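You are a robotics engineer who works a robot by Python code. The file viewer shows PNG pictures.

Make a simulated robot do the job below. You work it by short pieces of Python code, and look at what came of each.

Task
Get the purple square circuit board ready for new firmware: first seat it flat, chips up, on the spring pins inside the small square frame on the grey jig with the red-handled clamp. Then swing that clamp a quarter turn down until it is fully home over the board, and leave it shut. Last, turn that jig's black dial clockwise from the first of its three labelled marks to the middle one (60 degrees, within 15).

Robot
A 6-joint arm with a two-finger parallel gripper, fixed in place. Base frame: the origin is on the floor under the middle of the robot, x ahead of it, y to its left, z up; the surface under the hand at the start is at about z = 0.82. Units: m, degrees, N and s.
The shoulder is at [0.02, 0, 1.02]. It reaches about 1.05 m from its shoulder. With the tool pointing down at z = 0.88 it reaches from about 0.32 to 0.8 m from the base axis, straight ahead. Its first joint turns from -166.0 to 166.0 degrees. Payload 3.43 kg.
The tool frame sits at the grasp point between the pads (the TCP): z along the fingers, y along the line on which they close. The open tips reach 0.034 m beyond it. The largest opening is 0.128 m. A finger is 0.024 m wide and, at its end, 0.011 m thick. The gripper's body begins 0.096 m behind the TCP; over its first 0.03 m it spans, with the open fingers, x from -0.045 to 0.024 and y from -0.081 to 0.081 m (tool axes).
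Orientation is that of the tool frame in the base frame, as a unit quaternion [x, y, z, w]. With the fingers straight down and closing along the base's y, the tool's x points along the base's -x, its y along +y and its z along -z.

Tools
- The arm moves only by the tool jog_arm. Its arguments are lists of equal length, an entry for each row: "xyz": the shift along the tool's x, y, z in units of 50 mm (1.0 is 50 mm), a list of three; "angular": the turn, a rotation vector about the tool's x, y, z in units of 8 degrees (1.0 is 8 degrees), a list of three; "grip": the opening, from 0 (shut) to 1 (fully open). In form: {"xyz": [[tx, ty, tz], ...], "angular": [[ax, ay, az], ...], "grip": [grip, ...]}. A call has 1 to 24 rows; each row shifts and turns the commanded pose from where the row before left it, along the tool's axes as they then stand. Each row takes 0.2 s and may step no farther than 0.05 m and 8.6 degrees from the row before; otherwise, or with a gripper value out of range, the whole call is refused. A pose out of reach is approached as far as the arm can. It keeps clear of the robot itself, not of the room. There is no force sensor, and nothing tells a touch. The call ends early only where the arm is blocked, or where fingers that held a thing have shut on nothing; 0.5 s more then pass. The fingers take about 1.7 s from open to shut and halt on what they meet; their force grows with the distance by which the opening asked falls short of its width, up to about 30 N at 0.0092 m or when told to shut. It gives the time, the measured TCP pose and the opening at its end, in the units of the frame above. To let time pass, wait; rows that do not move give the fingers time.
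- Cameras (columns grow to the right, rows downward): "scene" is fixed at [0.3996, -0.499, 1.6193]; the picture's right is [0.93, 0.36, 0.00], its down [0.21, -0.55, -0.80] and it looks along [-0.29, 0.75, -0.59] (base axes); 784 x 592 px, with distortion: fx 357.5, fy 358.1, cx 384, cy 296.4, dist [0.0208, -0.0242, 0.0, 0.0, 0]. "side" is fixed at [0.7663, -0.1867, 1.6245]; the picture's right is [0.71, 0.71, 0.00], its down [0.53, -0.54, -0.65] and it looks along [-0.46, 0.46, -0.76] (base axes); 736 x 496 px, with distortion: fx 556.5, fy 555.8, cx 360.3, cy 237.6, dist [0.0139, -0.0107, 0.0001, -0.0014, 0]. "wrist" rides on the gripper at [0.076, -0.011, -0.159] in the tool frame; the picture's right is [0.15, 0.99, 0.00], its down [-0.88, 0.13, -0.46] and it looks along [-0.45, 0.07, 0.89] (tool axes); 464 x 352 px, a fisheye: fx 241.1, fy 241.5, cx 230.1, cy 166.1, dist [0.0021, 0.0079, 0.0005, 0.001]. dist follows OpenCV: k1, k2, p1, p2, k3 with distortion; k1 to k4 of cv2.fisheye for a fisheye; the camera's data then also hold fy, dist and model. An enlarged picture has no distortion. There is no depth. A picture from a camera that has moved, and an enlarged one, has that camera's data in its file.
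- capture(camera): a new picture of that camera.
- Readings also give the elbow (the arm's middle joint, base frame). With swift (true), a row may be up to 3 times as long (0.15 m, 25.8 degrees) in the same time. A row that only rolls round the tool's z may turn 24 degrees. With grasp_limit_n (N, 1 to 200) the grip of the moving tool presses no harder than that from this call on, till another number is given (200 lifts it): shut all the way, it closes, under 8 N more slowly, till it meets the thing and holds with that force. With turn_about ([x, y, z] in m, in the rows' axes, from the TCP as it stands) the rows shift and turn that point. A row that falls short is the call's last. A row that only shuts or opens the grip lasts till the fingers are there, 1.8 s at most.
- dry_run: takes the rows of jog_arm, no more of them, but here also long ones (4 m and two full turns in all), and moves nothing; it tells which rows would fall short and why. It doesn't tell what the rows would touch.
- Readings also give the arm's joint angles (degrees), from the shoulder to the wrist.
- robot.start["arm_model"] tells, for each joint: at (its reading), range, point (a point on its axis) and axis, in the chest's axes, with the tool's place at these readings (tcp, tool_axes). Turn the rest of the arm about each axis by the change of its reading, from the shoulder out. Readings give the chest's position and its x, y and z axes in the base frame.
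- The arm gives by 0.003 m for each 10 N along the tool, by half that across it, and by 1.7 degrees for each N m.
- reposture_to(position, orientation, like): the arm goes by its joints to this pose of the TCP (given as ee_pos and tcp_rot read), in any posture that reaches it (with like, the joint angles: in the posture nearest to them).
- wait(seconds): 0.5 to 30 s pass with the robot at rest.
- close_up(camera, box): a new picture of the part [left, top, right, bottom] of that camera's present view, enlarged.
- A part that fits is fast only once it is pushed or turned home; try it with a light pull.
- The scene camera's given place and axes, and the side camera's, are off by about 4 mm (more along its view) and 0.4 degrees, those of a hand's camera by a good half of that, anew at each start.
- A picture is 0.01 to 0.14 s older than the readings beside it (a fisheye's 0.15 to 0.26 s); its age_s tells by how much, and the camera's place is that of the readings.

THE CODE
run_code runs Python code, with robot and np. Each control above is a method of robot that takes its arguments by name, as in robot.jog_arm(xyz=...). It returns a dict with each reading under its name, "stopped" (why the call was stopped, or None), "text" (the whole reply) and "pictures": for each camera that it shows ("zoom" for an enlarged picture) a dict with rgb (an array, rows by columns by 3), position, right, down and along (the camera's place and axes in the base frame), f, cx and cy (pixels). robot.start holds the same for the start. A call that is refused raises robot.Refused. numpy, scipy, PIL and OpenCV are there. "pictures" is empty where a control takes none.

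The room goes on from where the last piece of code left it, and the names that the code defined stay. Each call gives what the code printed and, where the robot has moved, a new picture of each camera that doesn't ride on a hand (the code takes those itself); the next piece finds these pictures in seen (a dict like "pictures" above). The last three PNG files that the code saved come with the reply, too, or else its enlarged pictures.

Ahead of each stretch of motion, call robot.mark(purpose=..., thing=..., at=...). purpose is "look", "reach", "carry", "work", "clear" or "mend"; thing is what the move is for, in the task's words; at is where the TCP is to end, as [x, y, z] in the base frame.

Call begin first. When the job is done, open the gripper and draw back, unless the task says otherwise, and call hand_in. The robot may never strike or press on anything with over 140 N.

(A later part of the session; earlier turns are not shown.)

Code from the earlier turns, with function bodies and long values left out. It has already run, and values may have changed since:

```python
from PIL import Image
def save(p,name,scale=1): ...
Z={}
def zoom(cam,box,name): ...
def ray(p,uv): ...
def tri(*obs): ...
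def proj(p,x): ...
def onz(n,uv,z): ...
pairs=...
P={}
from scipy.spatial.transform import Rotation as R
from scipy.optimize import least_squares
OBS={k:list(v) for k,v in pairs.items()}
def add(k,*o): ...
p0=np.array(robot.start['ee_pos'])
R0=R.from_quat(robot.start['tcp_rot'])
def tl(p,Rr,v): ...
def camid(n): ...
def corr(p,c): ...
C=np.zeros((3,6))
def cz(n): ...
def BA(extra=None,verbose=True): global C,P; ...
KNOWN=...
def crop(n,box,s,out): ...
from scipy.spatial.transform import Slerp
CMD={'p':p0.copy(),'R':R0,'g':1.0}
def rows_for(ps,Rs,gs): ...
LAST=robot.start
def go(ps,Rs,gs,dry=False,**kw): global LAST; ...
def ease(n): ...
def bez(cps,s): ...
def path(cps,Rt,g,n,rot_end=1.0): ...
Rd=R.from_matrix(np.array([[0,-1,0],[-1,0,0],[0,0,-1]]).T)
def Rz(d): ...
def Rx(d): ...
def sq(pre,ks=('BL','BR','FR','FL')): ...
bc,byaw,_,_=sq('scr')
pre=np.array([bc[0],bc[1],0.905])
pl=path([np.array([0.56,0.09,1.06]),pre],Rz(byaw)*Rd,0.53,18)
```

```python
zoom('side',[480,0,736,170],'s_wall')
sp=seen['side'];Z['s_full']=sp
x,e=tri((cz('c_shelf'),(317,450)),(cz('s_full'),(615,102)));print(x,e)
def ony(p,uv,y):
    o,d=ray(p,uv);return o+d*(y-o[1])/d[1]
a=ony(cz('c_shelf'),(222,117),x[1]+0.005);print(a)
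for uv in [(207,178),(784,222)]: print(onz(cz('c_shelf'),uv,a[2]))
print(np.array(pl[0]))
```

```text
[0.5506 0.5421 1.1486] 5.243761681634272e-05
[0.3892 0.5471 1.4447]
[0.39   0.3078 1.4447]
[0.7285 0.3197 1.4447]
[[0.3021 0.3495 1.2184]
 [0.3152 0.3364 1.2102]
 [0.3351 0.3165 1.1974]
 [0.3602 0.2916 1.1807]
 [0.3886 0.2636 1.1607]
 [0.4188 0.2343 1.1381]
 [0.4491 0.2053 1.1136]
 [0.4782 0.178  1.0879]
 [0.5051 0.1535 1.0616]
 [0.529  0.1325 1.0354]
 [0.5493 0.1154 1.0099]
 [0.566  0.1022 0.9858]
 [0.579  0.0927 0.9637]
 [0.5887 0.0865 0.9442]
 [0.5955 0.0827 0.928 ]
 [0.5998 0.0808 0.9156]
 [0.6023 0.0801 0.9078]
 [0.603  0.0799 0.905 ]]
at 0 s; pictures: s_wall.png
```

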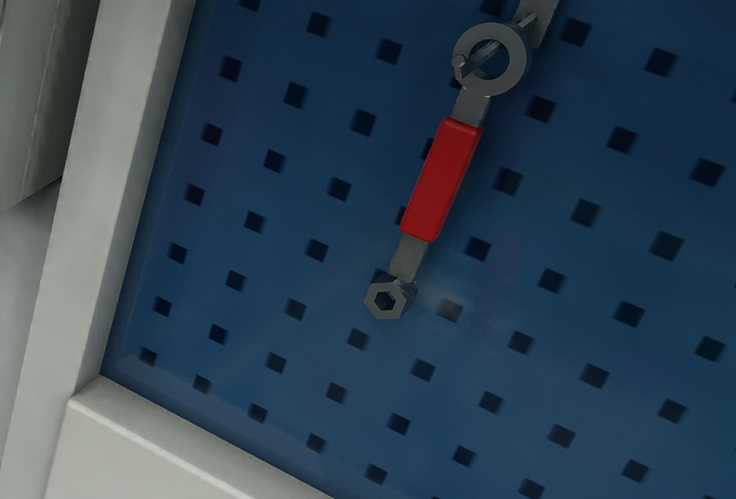

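```python
AM=robot.start['arm_model'];ch=np.array(robot.start['chest position'])
def fk(q):
    Rr=R.identity();t=np.zeros(3);pts=[]
    for i in range(7):
        pt=np.array(AM['point'][i]);pts.append(Rr.apply(pt)+t+ch)
        S=R.from_rotvec(np.array(AM['axis'][i])*np.radians(q[i]-AM['at'][i]))
        t=t+Rr.apply(pt-S.apply(pt));Rr=Rr*S
    return Rr.apply(AM['tcp'])+t+ch,Rr*R0,pts
def ik(p,Rt,q0):
    def f(q):
        a,b,_=fk(q);return np.r_[a-p,0.3*(b*Rt.inv()).as_rotvec(),q[2]*1e-3]
    return least_squares(f,q0).x
def dbox(p,lo,hi): return np.linalg.norm(np.maximum(0,np.maximum(np.array(lo)-p,p-np.array(hi))))
def check(pl,step=1):
    q=np.array(LAST['joint angles'],float)
    for i,(p,Rt) in enumerate(zip(pl[0],pl[1])):
        q=ik(p,Rt,q);_,_,pts=fk(q)
        seg=[pts[3]+(pts[5]-pts[3])*u for u in np.linspace(0,1,15)]+[pts[5]+(p-pts[5])*u for u in np.linspace(0,1,10)]
        if i%step==0 or i==len(pl[0])-1: print(i,p,q.round(0),'shelf',round(min(dbox(s,[0.385,0.305,1.41],[2,0.6,1.6]) for s in seg),3))
pl=path([np.array([0.30,0.12,1.16]),np.array([0.59,0.08,1.07]),pre],Rz(byaw)*Rd,0.53,20)
check(pl);go(*pl,dry=True)
```

```text
0 [0.2975 0.3491 1.22  ] [-52.   1.   0.  87.   0.  92.  51.] shelf 0.088
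1 [0.2983 0.335  1.2161] [-50.  -1.  -0.  90.   0.  91.  48.] shelf 0.087
2 [0.3009 0.3136 1.2098] [-48.  -3.  -0.  93.   0.  90.  43.] shelf 0.084
3 [0.3069 0.2873 1.2012] [-45.  -5.  -0.  96.   0.  89.  36.] shelf 0.08
4 [0.3175 0.2581 1.1903] [-41.  -7.   0. 100.   0.  87.  27.] shelf 0.083
5 [0.3336 0.2281 1.1771] [-36.  -8.  -0. 103.   0.  85.  17.] shelf 0.093
6 [0.3554 0.199  1.1616] [-31.  -8.  -0. 104.   0.  83.   5.] shelf 0.111
7 [0.3824 0.1723 1.1439] [-25.  -6.   0. 105.   0.  81.  -6.] shelf 0.134
8 [0.4132 0.1489 1.124 ] [-21.  -3.  -0. 105.   0.  78. -17.] shelf 0.161
9 [0.4463 0.1293 1.102 ] [-17.   1.   0. 104.   0.  75. -28.] shelf 0.185
10 [0.4796 0.1135 1.0784] [-14.   6.   0. 102.   0.  72. -38.] shelf 0.208
11 [0.5109 0.1016 1.0534] [-12.  10.   0. 100.   0.  70. -46.] shelf 0.23
12 [0.5387 0.0929 1.0276] [-10.  15.  -0.  98.   0.  68. -54.] shelf 0.25
13 [0.5615 0.0871 1.0019] [ -9.  19.   0.  96.   0.  65. -61.] shelf 0.264
14 [0.5788 0.0834 0.977 ] [ -8.  22.  -0.  94.   0.  63. -67.] shelf 0.273
15 [0.5906 0.0814 0.9541] [ -8.  25.  -0.  94.   0.  61. -72.] shelf 0.279
16 [0.5977 0.0804 0.9343] [ -8.  27.  -0.  94.   0.  59. -76.] shelf 0.283
17 [0.6013 0.08   0.9187] [ -8.  29.  -0.  94.   0.  58. -79.] shelf 0.286
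18 [0.6027 0.0799 0.9086] [ -8.  29.   0.  94.   0.  57. -81.] shelf 0.287
19 [0.603  0.0799 0.905 ] [ -8.  30.   0.  94.   0.  56. -82.] shelf 0.288
rows 20 max 0.885566464166898 0.8368722664674989
every row is in reach
at 0 s; pictures: scene, side
```

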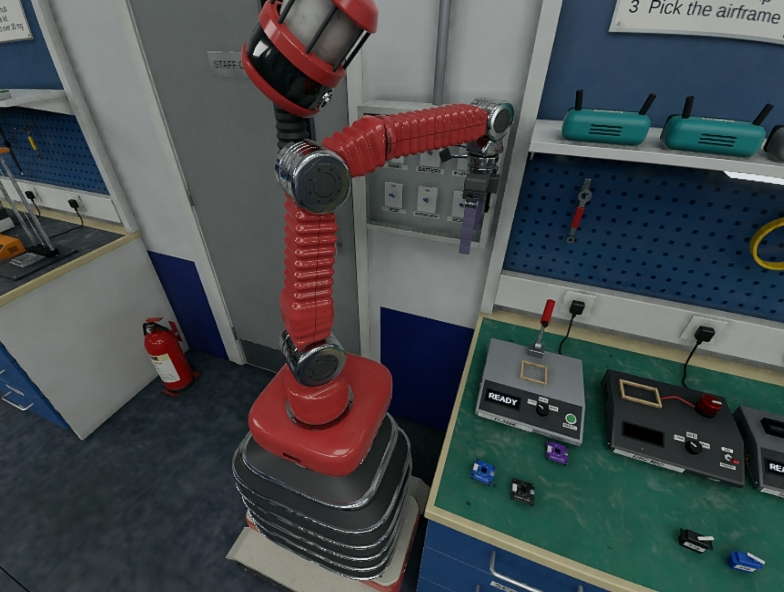

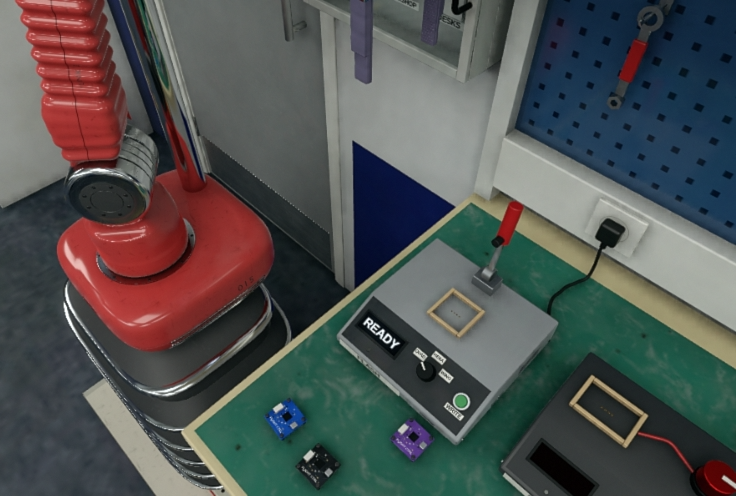

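```python
pre=np.array([bc[0],bc[1],0.888])
pl=path([np.array([0.265,0.13,1.14]),np.array([0.60,0.08,1.07]),pre],Rz(byaw)*Rd,0.53,20)
check(pl,2)
robot.mark(purpose='reach',thing='purple square circuit board',at=[float(bc[0]),float(bc[1]),0.858])
go(*pl)
w=robot.capture(camera='wrist')['pictures']['wrist']; save(w,'w1.png',2)
zoom('side',[360,380,470,480],'s_b1')
zoom('scene',[520,420,600,480],'c_b1')
```

```text
0 [0.2968 0.3494 1.2195] [-52.   1.   0.  87.   0.  92.  51.] shelf 0.088
2 [0.2954 0.3152 1.2066] [-49.  -3.  -0.  94.   0.  90.  43.] shelf 0.09
4 [0.3065 0.2614 1.1835] [-42.  -8.   0. 102.   0.  86.  28.] shelf 0.09
6 [0.3419 0.2034 1.1525] [-32.  -9.   0. 107.   0.  82.   7.] shelf 0.111
8 [0.4016 0.1531 1.1142] [-22.  -4.  -0. 108.   0.  76. -16.] shelf 0.159
10 [0.4729 0.1166 1.0689] [-14.   5.   0. 104.   0.  71. -37.] shelf 0.209
12 [0.5371 0.0946 1.0179] [-10.  15.   0.  99.   0.  66. -54.] shelf 0.253
14 [0.58   0.084  0.9656] [ -8.  23.  -0.  95.   0.  62. -67.] shelf 0.275
16 [0.599  0.0805 0.92  ] [ -8.  28.  -0.  94.   0.  58. -76.] shelf 0.285
18 [0.6029 0.0799 0.8919] [ -8.  31.  -0.  95.   0.  55. -81.] shelf 0.29
19 [0.603  0.0799 0.888 ] [ -8.  31.  -0.  95.   0.  54. -82.] shelf 0.29
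time_s: 5.2
ee_pos: [0.6057, 0.0793, 0.8902]
tcp_rot: [-0.704, 0.71, 0.001, 0.002]
finger_gap: 0.0689
joint angles: [-7.6, 30.8, 0.0, 94.3, 0.2, 54.8, -82.1]
elbow: [0.2538, 0.0353, 1.3427]
joints allow a turn about the tool's z of: [250.0, -90.0]
chest position: [0.0006, -0.0001, 1.0183]
chest axes: [[1.0, -0.0003, -0.0004], [0.0003, 1.0, 0.0], [0.0004, 0.0, 1.0]]
err mm [ 2.6581 -0.5515  2.2   ] deg [ 0.2427 -0.0822  0.0635]
at 5 s; pictures: scene, side, w1.png, s_b1.png, c_b1.png
```

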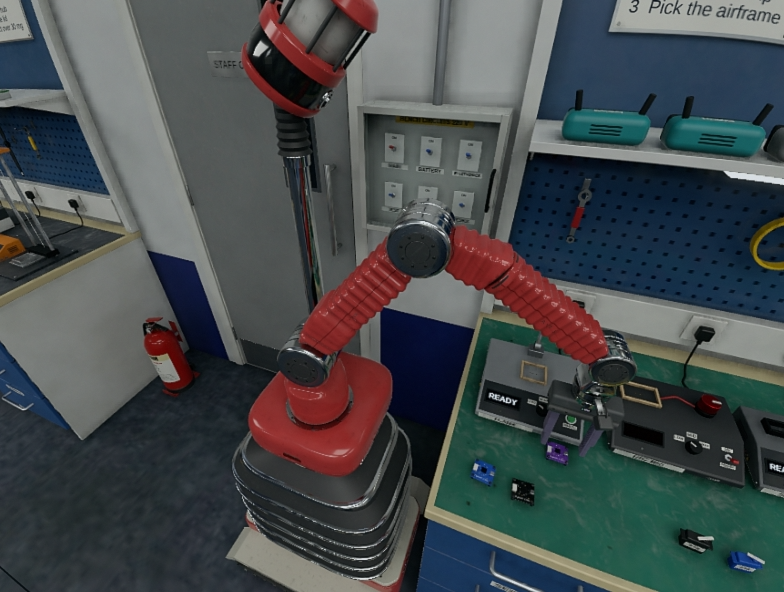

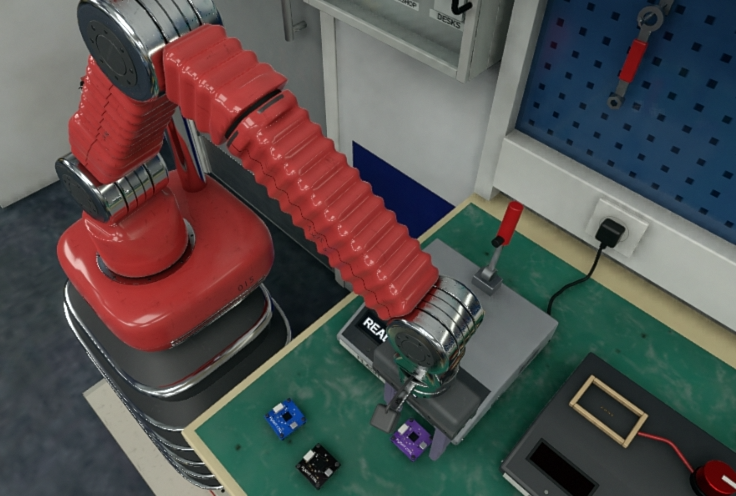

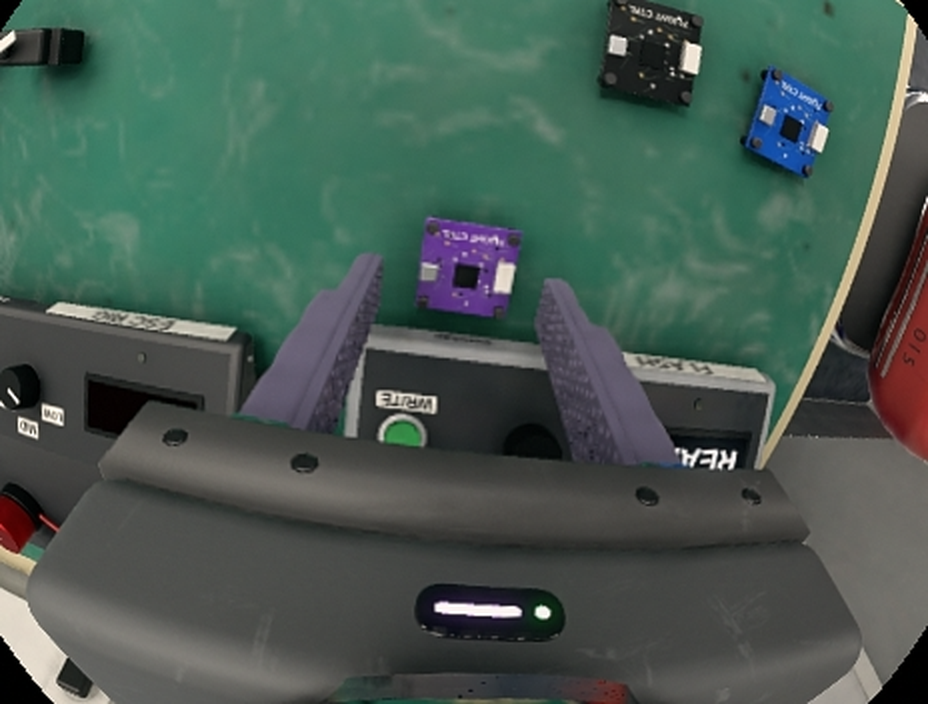

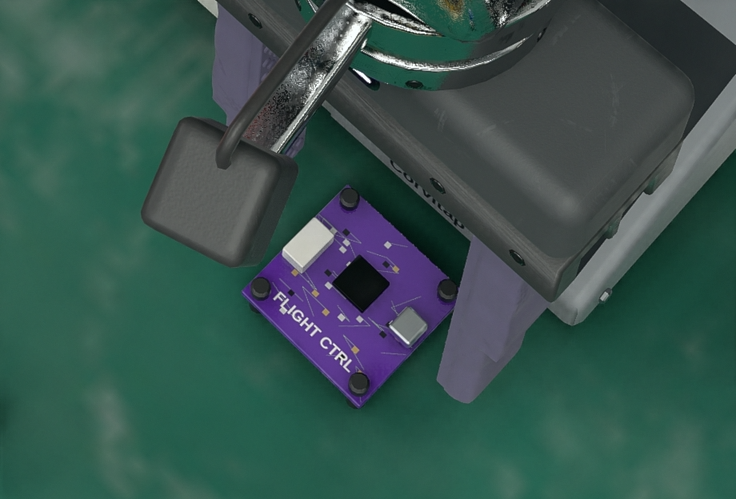

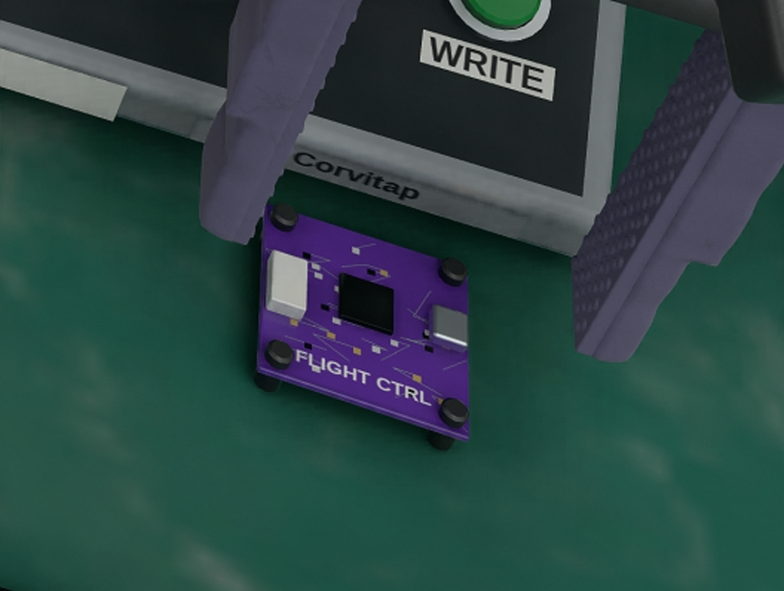

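```python
zoom('wrist',[170,90,295,185],'w1_board')
zoom('wrist',[290,0,430,100],'w1_oth')
p1=np.array(LAST['ee_pos']);R1=R.from_quat(LAST['tcp_rot']);g1=LAST['finger_gap']
for sy in(1,-1):
  for sx in (1,-1):
    X=tl(p1,R1,(sx*0.012,sy*g1/2,0.034))
    print(sx,sy,[proj(cz(n),X).round(1) for n in('w1_board','s_b1','c_b1')])
for k in ['scrBL','scrBR','scrFR','scrFL']: print(k,proj(cz('w1_board'),P[k]))
for k in ['uBL','uBR','uFR','uFL','kBL','kBR','kFR','kFL']: print(k,proj(cz('w1_oth'),P[k]))
save(Z['w1_board'],'w1_board.png',2);save(Z['w1_oth'],'w1_oth.png',2)
```

```text
1 1 [array([372.9, 246.3]), array([248. , 205.5]), array([251.4, 248.7])]
-1 1 [array([351.5, 333.8]), array([305.4, 148.6]), array([255.1, 162.4])]
1 -1 [array([ 89.4, 205.9]), array([431.4, 381.1]), array([572.7, 352.8])]
-1 -1 [array([ 81.9, 297.3]), array([488.7, 319.3]), array([569.5, 262. ])]
scrBL [290.2099 311.2063]
scrBR [157.7143 292.56  ]
scrFR [174.3699 161.3347]
scrFL [317.0942 181.9134]
uBL [270.4372 355.897 ]
uBR [201.0427 334.7605]
uFR [251.2686 241.3873]
uFL [326.7633 265.9011]
kBL [119.535  295.0421]
kBR [ 38.4101 284.6461]
kFR [ 62.1046 178.9577]
kFL [151.5003 190.5033]
at 5 s; pictures: w1_board.png, w1_oth.png
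```

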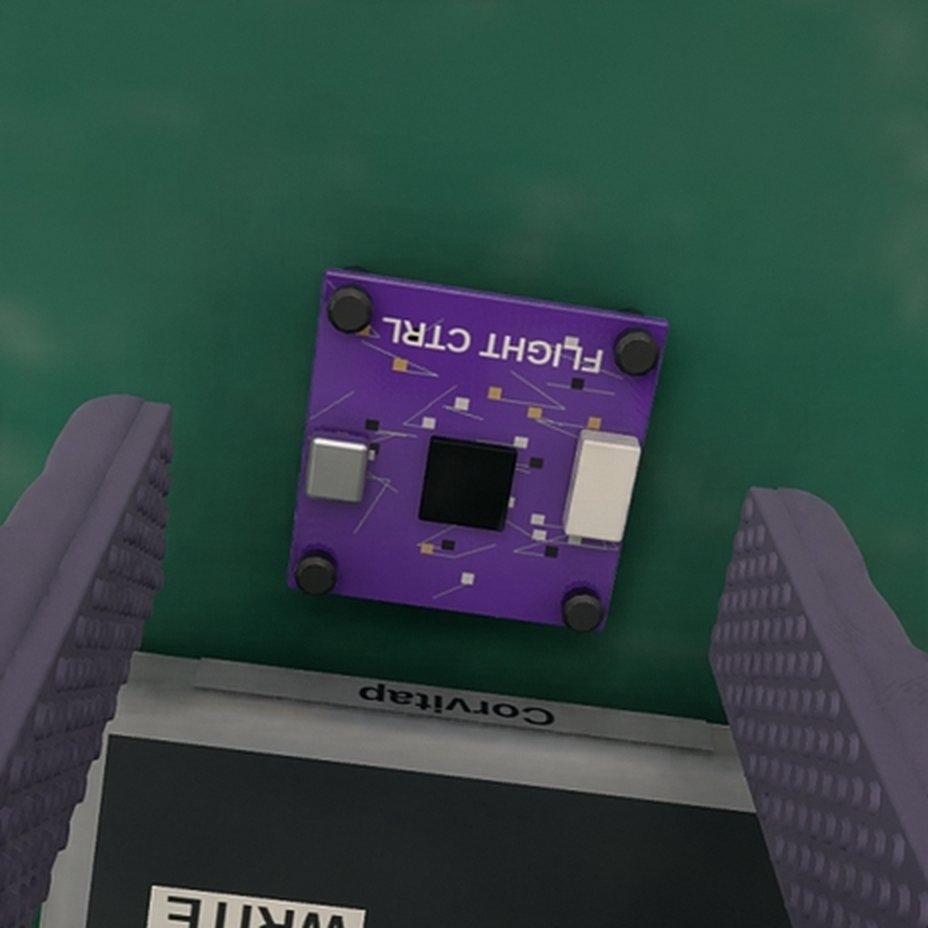

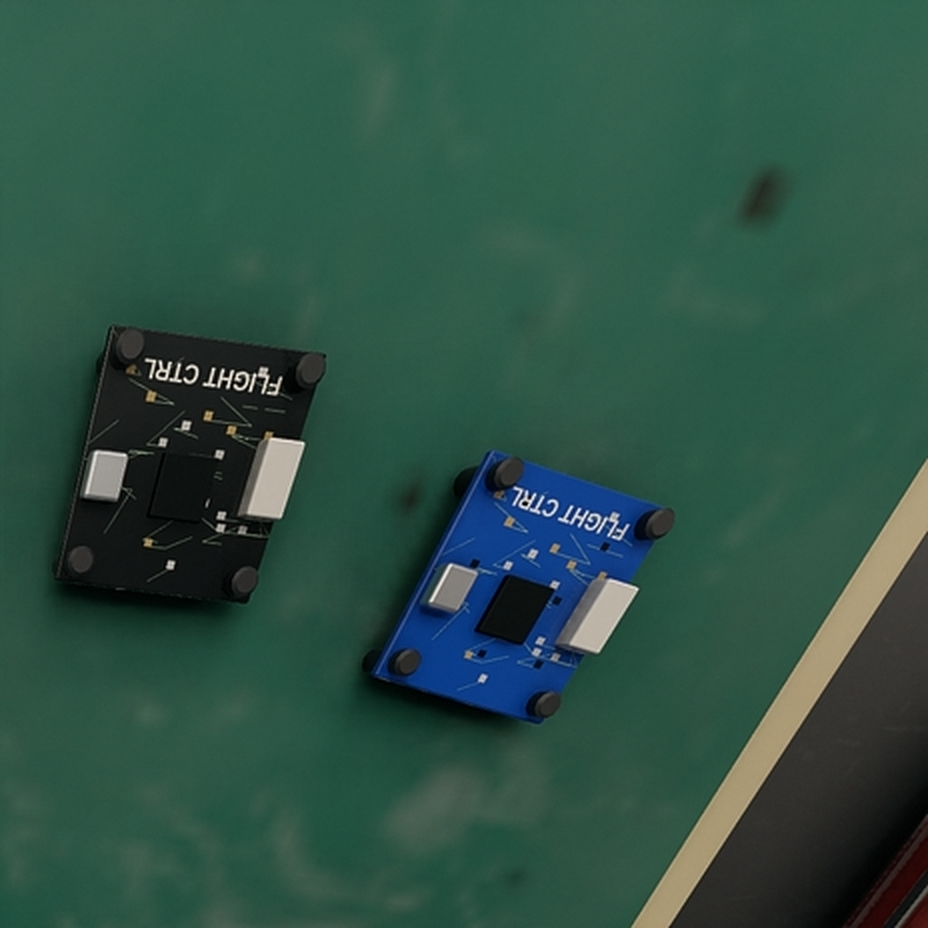

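```python
h=lambda u,v:((u-0.5)/2,(v-0.5)/2)
for k,uv in dict(scrFR=(349,310),scrFL=(636,354),scrBR=(314,575),scrBL=(582,612),bFR=(326,271),bFL=(668,323),bBL=(606,632)).items(): add(k,('w1_board',h(*uv)))
for k,uv in dict(kFR=(130,346),kFL=(311,371),kBR=(80,560),kBL=(245,582),uFR=(509,472),uFL=(659,522),uBR=(406,661),uBL=(546,704)).items(): add(k,('w1_oth',h(*uv)))
add('tipR',('w1_board',h(171,405)),('s_b1',(437,380)),('c_b1',(576,350)))
add('tipL',('w1_board',h(750,488)),('c_b1',(249,243)))
add('sm1',('w1_board',h(467.5,578.5)),('s_board',(396,172)),('c_board',(377.5,210)))
add('sm2',('w1_board',h(400,365)),('s_board',(350,321.5)),('c_board',(453,367.5)))
add('sm3',('w1_board',h(594.5,423)),('s_board',(263.5,212)),('c_board',(301.5,298)))
def extra(pts):
    m=R1.inv().apply((pts['tipR']+pts['tipL'])/2-p1)
    return list((m-[0.0115,0,0.0338])/0.0005)
BA(extra)
print(R1.inv().apply(P['tipR']-p1),R1.inv().apply(P['tipL']-p1))
print(sq('scr'),sq('f'))
```

```text
scrBL [0.5844 0.0984 0.8314] [0.5 0.6 1. ] [np.float64(0.8), np.float64(0.3), np.float64(0.6)]
scrBR [0.6224 0.098  0.8312] [0.5 0.6 1. ] [np.float64(0.4), np.float64(0.3), np.float64(1.1)]
scrFR [0.622  0.0599 0.8314] [0.5 0.6 1. ] [np.float64(0.1), np.float64(0.3), np.float64(0.5)]
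scrFL [0.5839 0.0603 0.831 ] [0.5 0.6 1. ] [np.float64(0.6), np.float64(0.6), np.float64(0.7)]
bBL [0.5803 0.1018 0.8279] [0.5 0.6 1. ] [np.float64(0.3), np.float64(0.9), np.float64(2.3)]
bFR [0.6257 0.0561 0.8288] [0.5 0.6 1. ] [np.float64(0.7), np.float64(0.8), np.float64(0.8)]
bFL [0.58   0.0568 0.8277] [0.5 0.6 1. ] [np.float64(1.4), np.float64(1.3), np.float64(0.4)]
fBL [0.4973 0.2928 0.8848] [0.5 0.5 0.9] [np.float64(0.4), np.float64(0.7), np.float64(0.7)]
fBR [0.5623 0.2927 0.8855] [0.5 0.6 0.9] [np.float64(0.8), np.float64(1.1), np.float64(0.9)]
fFR [0.5624 0.2268 0.8854] [0.5 0.5 0.9] [np.float64(1.8), np.float64(1.6), np.float64(0.8)]
fFL [0.4969 0.2269 0.885 ] [0.5 0.5 0.8] [np.float64(0.8), np.float64(1.8), np.float64(2.0)]
pin1 [0.5223 0.26   0.8786] [0.5 0.5 0.9] [np.float64(0.1), np.float64(0.1), np.float64(0.1)]
pin4 [0.5373 0.2598 0.879 ] [0.5 0.5 0.9] [np.float64(0.3), np.float64(0.3), np.float64(0.3)]
htop [0.5295 0.3644 1.0489] [0.6 1.3 1.3] [np.float64(0.3), np.float64(0.3)]
pad [0.5295 0.3318 0.992 ] [0.6 1.2 1.3] [np.float64(0.1), np.float64(0.1)]
blkFL [0.5109 0.3254 0.8998] [0.6 0.6 1. ] [np.float64(0.8), np.float64(0.9), np.float64(0.2)]
blkFR [0.5486 0.3263 0.8996] [0.6 1.2 1.5] [np.float64(0.9), np.float64(0.8)]
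blkBR [0.5489 0.3529 0.9007] [0.6 1.3 1.5] [np.float64(0.4), np.float64(0.4)]
blkFRb [0.5496 0.3262 0.8792] [0.6 1.3 1.5] [np.float64(0.0), np.float64(0.0)]
ptrIn [0.5584 0.1512 0.8787] [0.5 0.6 1. ] [np.float64(0.2), np.float64(0.2)]
ptrOut [0.5481 0.157  0.8807] [0.5 0.6 1. ] [np.float64(0.2), np.float64(0.2)]
hexTL [0.5489 0.1894 0.8741] [0.5 0.7 1. ] [np.float64(0.3), np.float64(0.3)]
hexTR [0.5694 0.1895 0.8742] [0.5 0.7 1. ] [np.float64(0.2), np.float64(0.3)]
hexBR [0.5695 0.1799 0.8703] [0.5 0.7 1. ] [np.float64(0.1), np.float64(0.1)]
hexBL [0.5489 0.1799 0.87  ] [0.5 0.7 1. ] [np.float64(0.3), np.float64(0.3)]
quadTL [0.5237 0.1763 0.8686] [0.5 0.7 1. ] [np.float64(0.3), np.float64(0.3)]
quadBL [0.5236 0.167  0.8643] [0.5 0.7 1. ] [np.float64(0.2), np.float64(0.2)]
wingTR [0.5944 0.1764 0.8688] [0.4 0.7 1. ] [np.float64(0.4), np.float64(0.5)]
wingBR [0.5945 0.1668 0.8649] [0.5 0.7 1. ] [np.float64(0.3), np.float64(0.4)]
matcorner [0.363  0.5316 0.8136] [1.8 4.5 4.4] [np.float64(0.3), np.float64(0.3)]
uBL [ 0.4332 -0.0091  0.8312] [0.6 0.6 0.9] [np.float64(0.4), np.float64(0.1), np.float64(0.6), np.float64(0.4)]
uBR [ 0.4711 -0.0132  0.8314] [0.6 0.6 0.9] [np.float64(0.2), np.float64(0.2), np.float64(0.4), np.float64(0.6)]
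uFR [ 0.4669 -0.051   0.8316] [0.6 0.6 0.9] [np.float64(0.0), np.float64(0.1), np.float64(0.2), np.float64(0.3)]
uFL [ 0.429  -0.0471  0.8314] [0.6 0.7 0.9] [np.float64(0.6), np.float64(0.4), np.float64(0.7), np.float64(0.6)]
kBL [ 0.5155 -0.0237  0.8312] [0.6 0.6 0.9] [np.float64(1.2), np.float64(1.0), np.float64(0.1), np.float64(0.7)]
kBR [ 0.5535 -0.0225  0.831 ] [0.6 0.6 0.9] [np.float64(0.6), np.float64(0.3), np.float64(0.3), np.float64(0.2)]
kFR [ 0.555  -0.0605  0.831 ] [0.6 0.6 0.9] [np.float64(0.3), np.float64(0.2), np.float64(0.6), np.float64(0.7)]
kFL [ 0.5169 -0.0619  0.8312] [0.6 0.6 0.9] [np.float64(0.2), np.float64(0.7), np.float64(1.1), np.float64(1.4)]
tipR [0.641  0.0676 0.8563] [0.5 0.6 0.8] [np.float64(0.8), np.float64(0.6), np.float64(0.2)]
tipL [0.5708 0.0682 0.8564] [0.5 0.6 0.8] [np.float64(1.1), np.float64(0.8)]
sm1 [0.6012 0.0963 0.8291] [0.5 0.6 1. ] [np.float64(0.4), np.float64(0.1), np.float64(0.1)]
sm2 [0.6147 0.0669 0.829 ] [0.5 0.6 1. ] [np.float64(0.6), np.float64(0.5), np.float64(0.7)]
sm3 [0.5875 0.0711 0.8291] [0.5 0.6 1. ] [np.float64(0.6), np.float64(0.6), np.float64(0.2)]
[[-3.5604  0.5805  3.1465]
 [-1.9103 -0.114  -2.4039]
 [-0.6815 -0.7591  0.278 ]] [[ 0.2134 -0.2769 -0.1742]
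 [-0.071  -0.0733 -0.07  ]
 [ 0.2585 -0.2025 -0.0118]] 16.554574725321793
s_fing0 [-1.8 -0.5]
s_fing0 [-0.8 -1.8]
c_fing0 [-2.6  1.9]
[ 0.0116 -0.0353  0.0339] [0.0115 0.0349 0.0337]
(array([0.6032, 0.0791, 0.8312]), np.float64(-0.6669939387534548), np.float64(0.03806569008688916), np.float64(0.03805286202205074)) (array([0.5297, 0.2598, 0.8852]), np.float64(-0.12364866196874087), np.float64(0.06525488459970613), np.float64(0.065873770981132))
at 5 s; pictures: none, as the robot has not moved
```

```python
def sync(): CMD.update(p=np.array(LAST['ee_pos']),R=R.from_quat(LAST['tcp_rot']))
sync()
bc,byaw,_,_=sq('scr');fc,fyaw,_,_=sq('f')
gp=np.array([bc[0],bc[1],0.8588])
robot.mark(purpose='reach',thing='purple square circuit board',at=gp.tolist())
go(*path([gp],Rz(byaw)*Rd,0.47,5))
zoom('wrist',[170,90,295,185],'w2_board');save(Z['w2_board'],'w2_board.png',2)
zoom('scene',[520,420,600,480],'c_b2')
```

```text
time_s: 6.6
ee_pos: [0.6018, 0.0795, 0.8579]
tcp_rot: [-0.705, 0.709, -0.003, -0.001]
finger_gap: 0.0599
joint angles: [-8.0, 32.7, 0.0, 96.4, -0.4, 50.7, -81.3]
elbow: [0.2671, 0.0326, 1.3367]
joints allow a turn about the tool's z of: [250.0, -90.0]
chest position: [0.0006, -0.0001, 1.0183]
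chest axes: [[1.0, -0.0003, -0.0004], [0.0003, 1.0, 0.0], [0.0004, 0.0, 1.0]]
err mm [-1.3528  0.3539 -0.9   ] deg [-0.3251 -0.1602  0.3428]
at 7 s; pictures: scene, side, w2_board.png, c_b2.png
```

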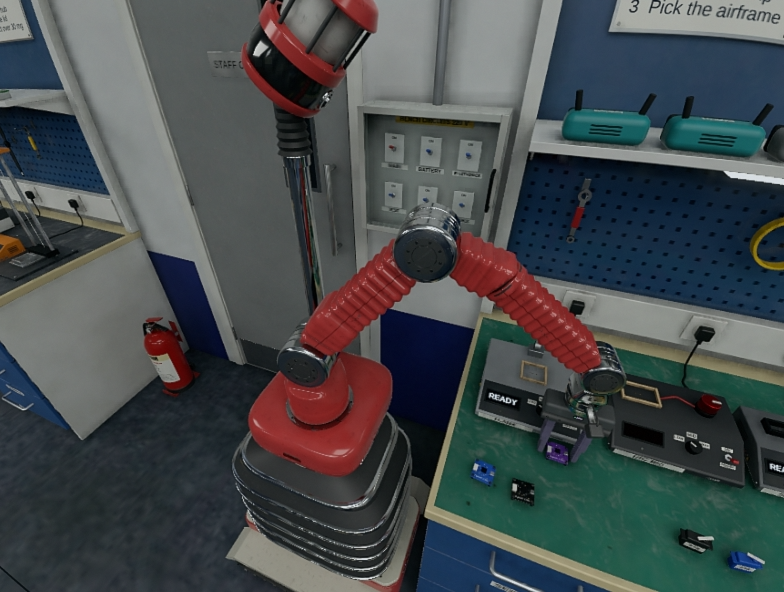

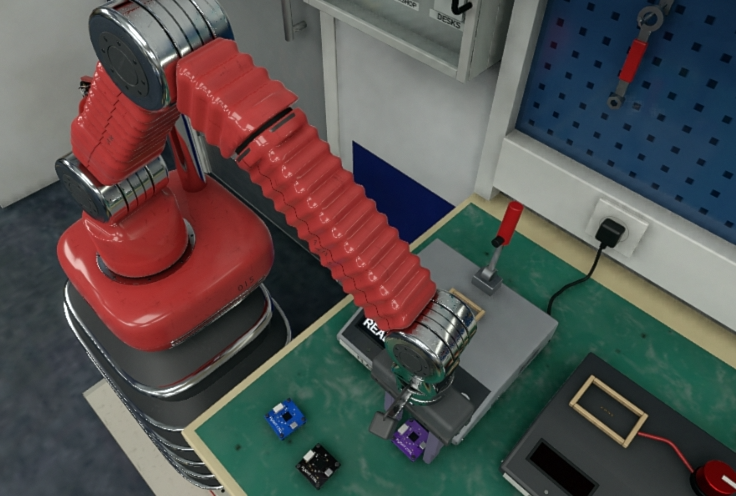

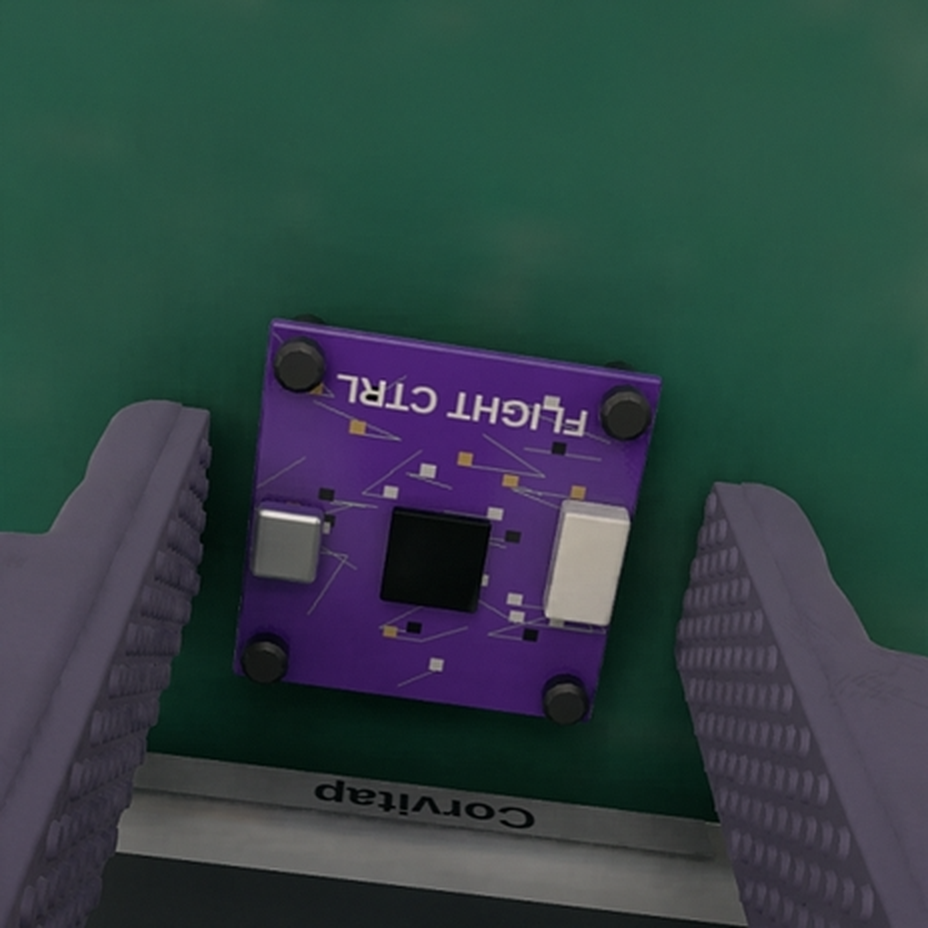

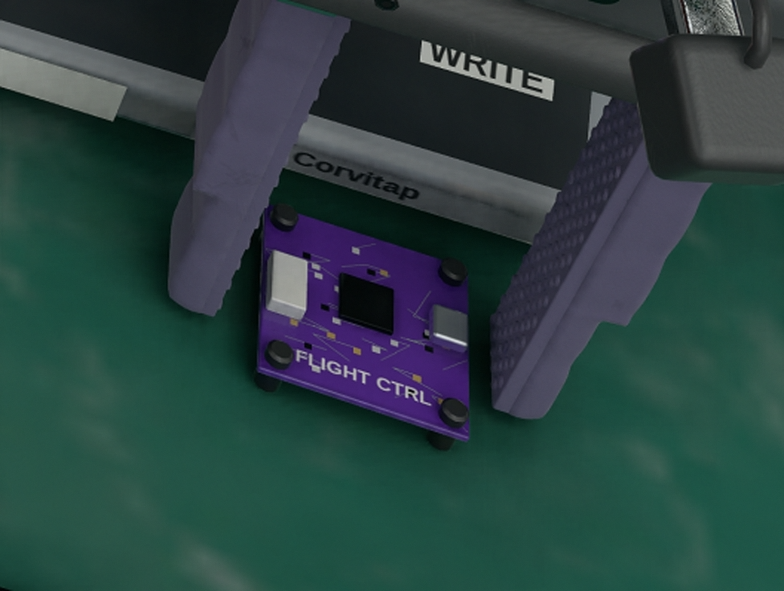

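```python
sync()
go([gp],[CMD['R']],[0.43],grasp_limit_n=12) if False else None
go([gp,gp],[CMD['R']]*2,[0.43,0.0],grasp_limit_n=12)
zoom('wrist',[170,90,295,185],'w3_board');save(Z['w3_board'],'w3_board.png',2)
zoom('scene',[520,420,600,480],'c_b3')
```

```text
time_s: 8.1
ee_pos: [0.6016, 0.0804, 0.8602]
tcp_rot: [-0.703, 0.712, -0.003, -0.001]
finger_gap: 0.0454
joint angles: [-8.0, 32.8, 0.0, 96.0, -0.4, 51.1, -81.0]
elbow: [0.2674, 0.0344, 1.3334]
joints allow a turn about the tool's z of: [250.0, -90.0]
chest position: [0.0006, -0.0001, 1.0183]
chest axes: [[1.0, -0.0002, -0.0004], [0.0002, 1.0, 0.0], [0.0004, 0.0, 1.0]]
err mm [-1.5528  1.2539  1.4   ] deg [ 0.0008 -0.001  -0.4047]
at 8 s; pictures: scene, side, w3_board.png, c_b3.png
```

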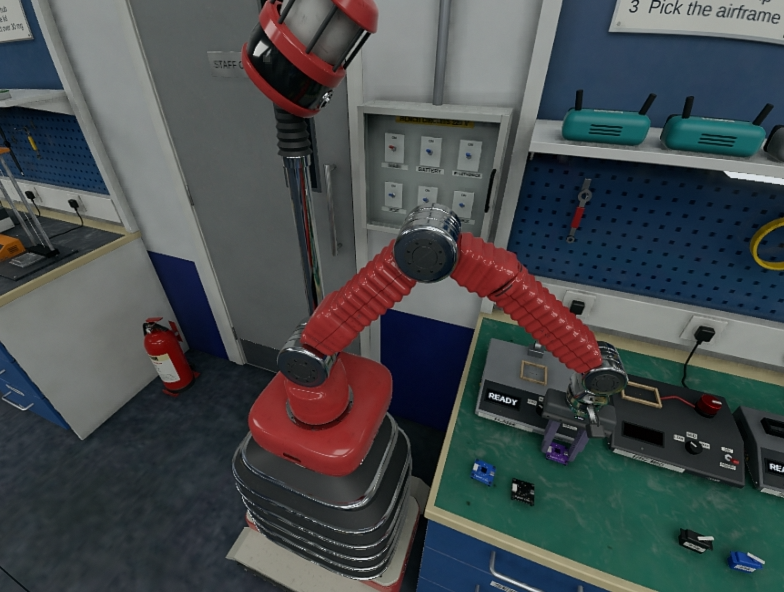

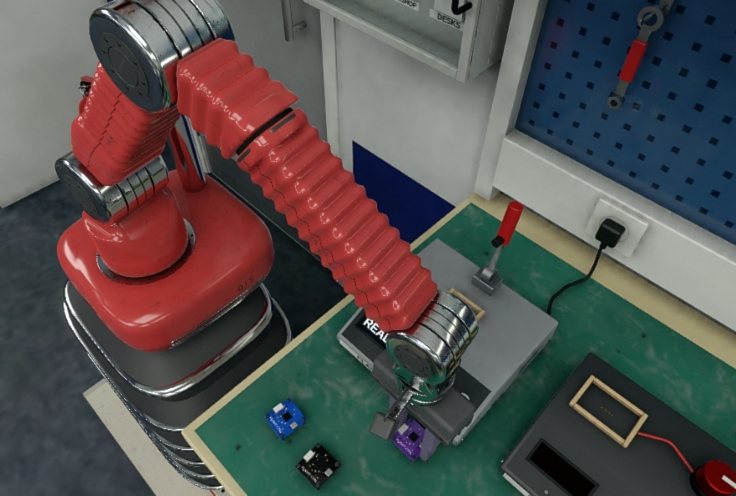

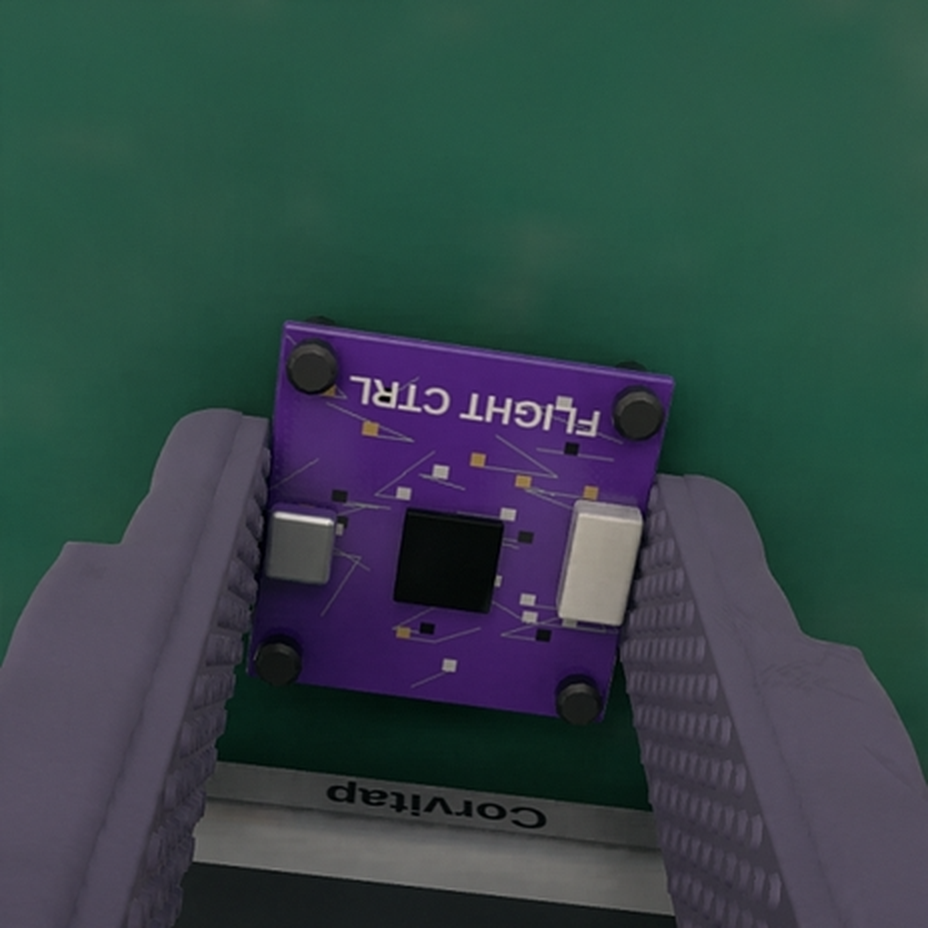

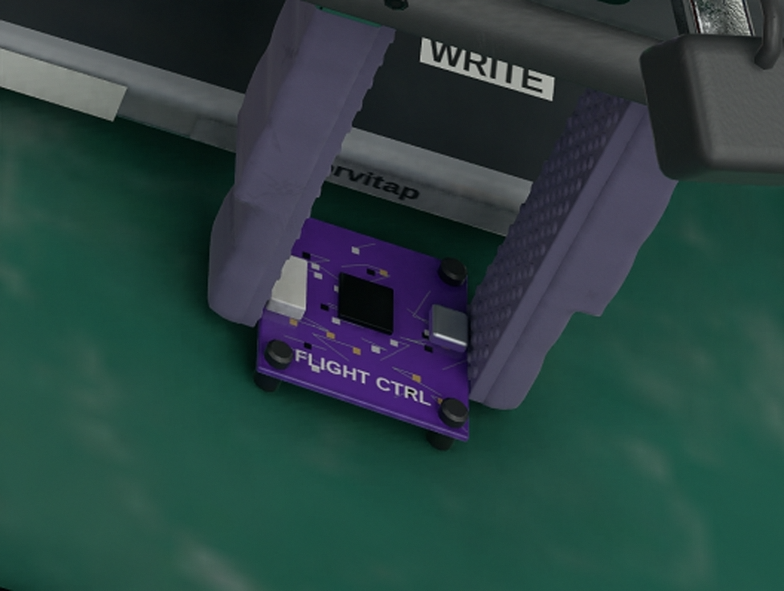

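```python
# wrist camera in the tool frame, from view 1
c1=cz('w1_board');CAMp=R1.inv().apply(c1['position']-p1);CAMR=R1.inv()*R.from_matrix(np.array([c1['right'],c1['down'],c1['along']]).T)
def wcam(n,p,Rr):
    q=dict(Z[n]);q['position']=p+Rr.apply(CAMp);q['right'],q['down'],q['along']=(Rr*CAMR).as_matrix().T;return q
def toolpose(wobs,fobs,r=None):
    r=r or LAST
    pm=np.array(r['ee_pos']);Rm=R.from_quat(r['tcp_rot'])
    def f(x):
        p=pm+x[:3];Rr=R.from_rotvec(x[3:])*Rm
        e=[x[:3]/0.0015,x[3:]/np.radians(0.3)]
        for n,uv,X in wobs:e.append((proj(wcam(n,p,Rr),X)-uv)/0.7)
        for n,uv,v in fobs:e.append((proj(cz(n),p+Rr.apply(v))-uv)/1.5)
        return np.concatenate(e)
    s=least_squares(f,np.zeros(6),x_scale=.001);print('res',s.fun.round(1))
    return pm+s.x[:3],R.from_rotvec(s.x[3:])*Rm
g=LAST['finger_gap']/2+0.0007
pt,Rt=toolpose([('w3_board',h(*uv),P[k]) for k,uv in dict(scrFR=(311,367),scrFL=(639,414),scrBR=(276,665),scrBL=(579,705),sm1=(449.5,665.5),sm2=(370.5,429),sm3=(591,493)).items()],
 [('c_b3',(473,403),(0.0116,-g,0.0339)),('c_b3',(254,325),(0.0115,g,0.0337))])
print(pt,np.degrees((Rt*Rd.inv()).as_rotvec()),tl(pt,Rt,(0,0,0.034)))
```

```text
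res [ 0.9  0.  -0.1 -0.2 -0.   0.1  0.8  1.3  0.4  0.9  1.4 -0.1  0.6  0.4 -0.   0.6 -0.8 -0.2 -0.  -0.2 -4.1 -5.   0.5 -0.5]
[0.603  0.0804 0.86  ] [-0.3964 -0.1668 -0.701 ] [0.6031 0.0802 0.826 ]
at 8 s; pictures: none, as the robot has not moved
```

```python
CMD.update(p=pt,R=Rt)
b_in_tool=Rt.inv().apply(bc-pt);print(b_in_tool)
Rp=Rz(fyaw-byaw)*Rt
place=np.array([fc[0],fc[1],0])-Rp.apply(b_in_tool);place[2]=0.9205
hov=place.copy();hov[2]=0.938
robot.mark(purpose='carry',thing='purple square circuit board',at=place.tolist())
go(*path([np.array([0.603,0.072,0.985]),np.array([hov[0],hov[1],1.005]),hov],Rp,0.0,15))
zoom('wrist',[165,85,300,200],'w4_board');save(Z['w4_board'],'w4_board.png',2)
zoom('scene',[500,345,570,395],'c_f4')
zoom('side',[410,275,500,345],'s_f4')
```

```text
[ 0.0011 -0.0001  0.0288]
time_s: 11.4
ee_pos: [0.5307, 0.2626, 0.9386]
tcp_rot: [-0.706, 0.708, -0.001, 0.001]
finger_gap: 0.0454
joint angles: [-27.2, 25.4, 0.0, 95.4, -0.1, 59.1, -62.5]
elbow: [0.2021, 0.0969, 1.361]
joints allow a turn about the tool's z of: [230.0, -110.0]
chest position: [0.0006, -0.0001, 1.0183]
chest axes: [[1.0, -0.0001, -0.0004], [0.0001, 1.0, 0.0], [0.0004, 0.0, 1.0]]
err mm [1.1825 1.5326 0.6   ] deg [ 0.3957  0.006  -0.0039]
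at 11 s; pictures: scene, side, w4_board.png, c_f4.png, s_f4.png
```

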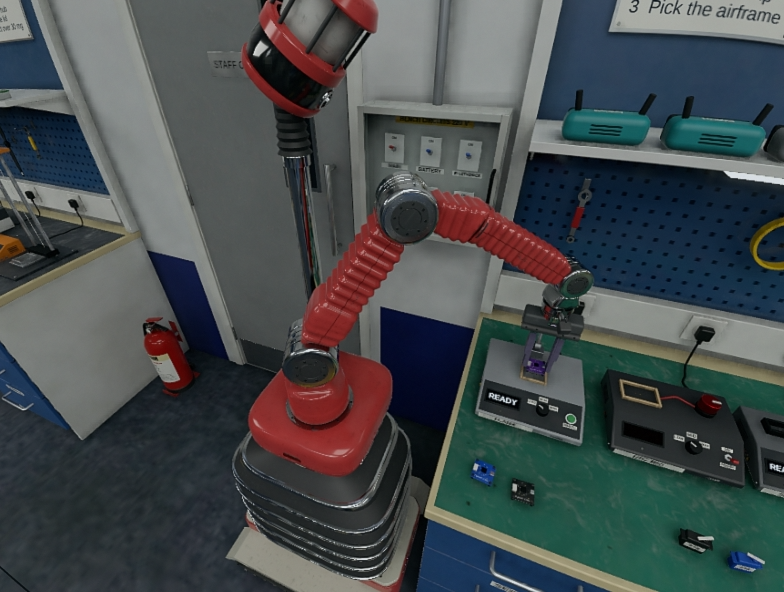

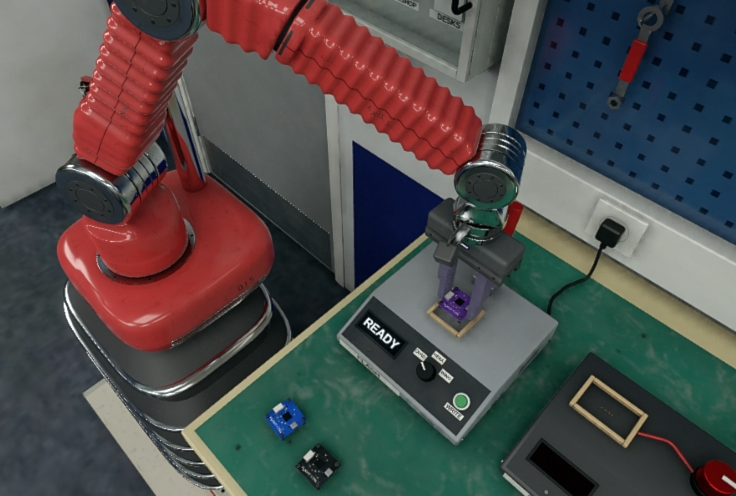

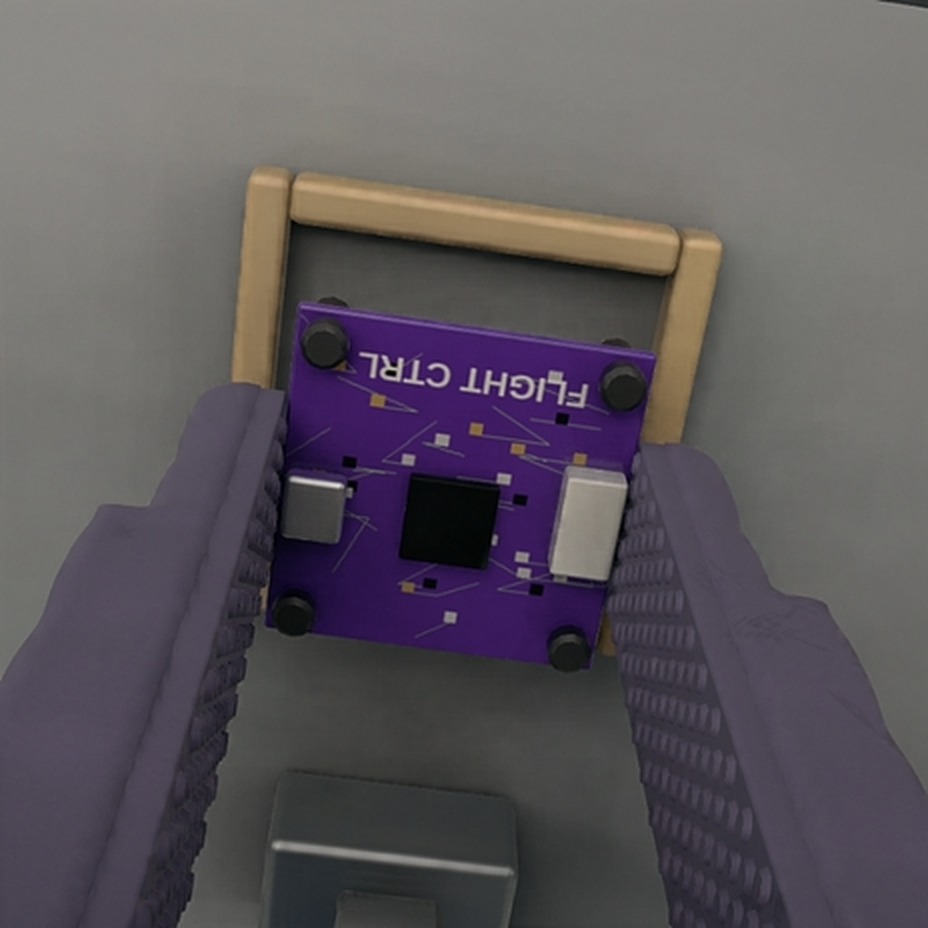

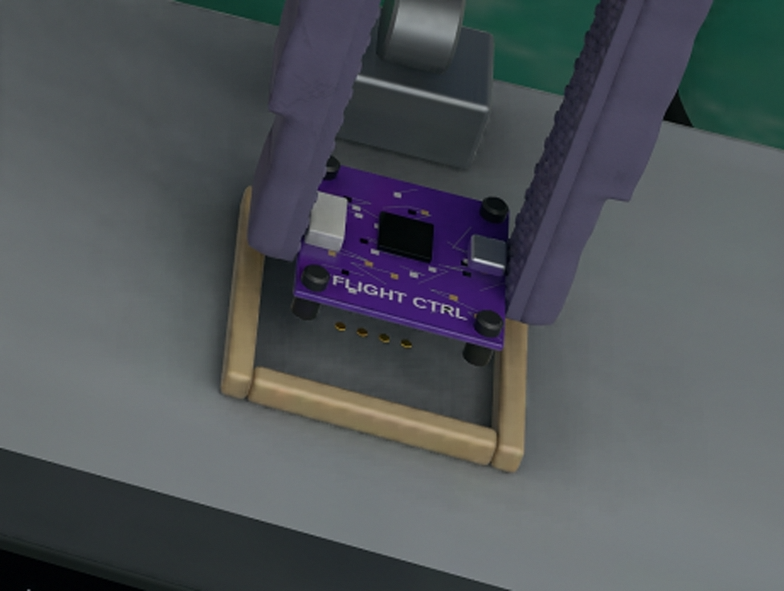

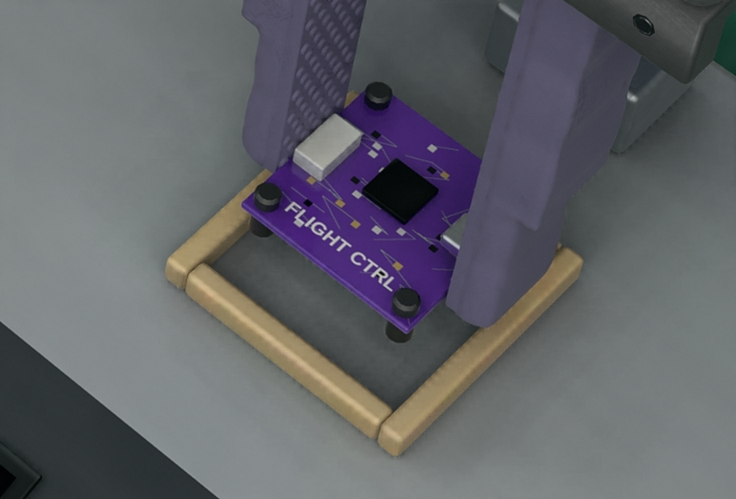

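```python
def T(*o): return tri(*[(cz(n),uv) for n,uv in o])
ds=[]
for k,a,b in [('scrFL',(267,194),(315,274)),('scrFR',(406,299),(488,320)),('sm1',(432,148),(397,195)),('sm2',(398,266),(454,298)),('sm3',(311,180.5),(332,253))]:
    x,e=T(('s_f4',a),('c_f4',b));ds.append(x-Rz(fyaw-byaw).apply(P[k]-bc));print(k,x,e*1000,ds[-1])
bnow=np.mean(ds,0);print(bnow,fc,(P['pin1']+P['pin4'])/2)
```

```text
scrFL [0.5105 0.2416 0.9106] 0.11228564571221401 [0.5296 0.2606 0.9109]
scrFR [0.5485 0.2418 0.9104] 0.04088919955727392 [0.5295 0.2608 0.9102]
sm1 [0.5275 0.2779 0.9081] 0.03217653834915161 [0.5297 0.2608 0.9103]
sm2 [0.5414 0.2485 0.9081] 0.06995579913522305 [0.5298 0.2607 0.9103]
sm3 [0.5142 0.2525 0.9082] 0.07425528195214687 [0.5297 0.2607 0.9104]
[0.5297 0.2607 0.9104] [0.5297 0.2598 0.8852] [0.5298 0.2599 0.8788]
at 11 s; pictures: none, as the robot has not moved
```

```python
tgt=CMD['p']+np.array([0.0001,-0.0008,-0.0192])
robot.mark(purpose='carry',thing='purple square circuit board',at=tgt.tolist())
go(*path([tgt],CMD['R'],0.0,6))
zoom('scene',[500,345,570,395],'c_f5')
zoom('side',[410,275,500,345],'s_f5')
zoom('wrist',[165,85,300,200],'w5_board');save(Z['w5_board'],'w5_board.png',2)
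```

```text
time_s: 12.8
ee_pos: [0.5289, 0.2588, 0.9218]
tcp_rot: [-0.706, 0.708, -0.001, -0.001]
finger_gap: 0.0454
joint angles: [-27.0, 26.4, 0.0, 96.6, -0.1, 57.1, -62.7]
elbow: [0.2121, 0.0983, 1.3604]
joints allow a turn about the tool's z of: [230.0, -110.0]
chest position: [0.0004, -0.0001, 1.0183]
chest axes: [[1.0, -0.0001, -0.0002], [0.0001, 1.0, 0.0], [0.0002, 0.0, 1.0]]
err mm [-0.7175 -1.4674  3.    ] deg [ 0.2338  0.1683 -0.0046]
at 13 s; pictures: scene, side, c_f5.png, s_f5.png, w5_board.png
```

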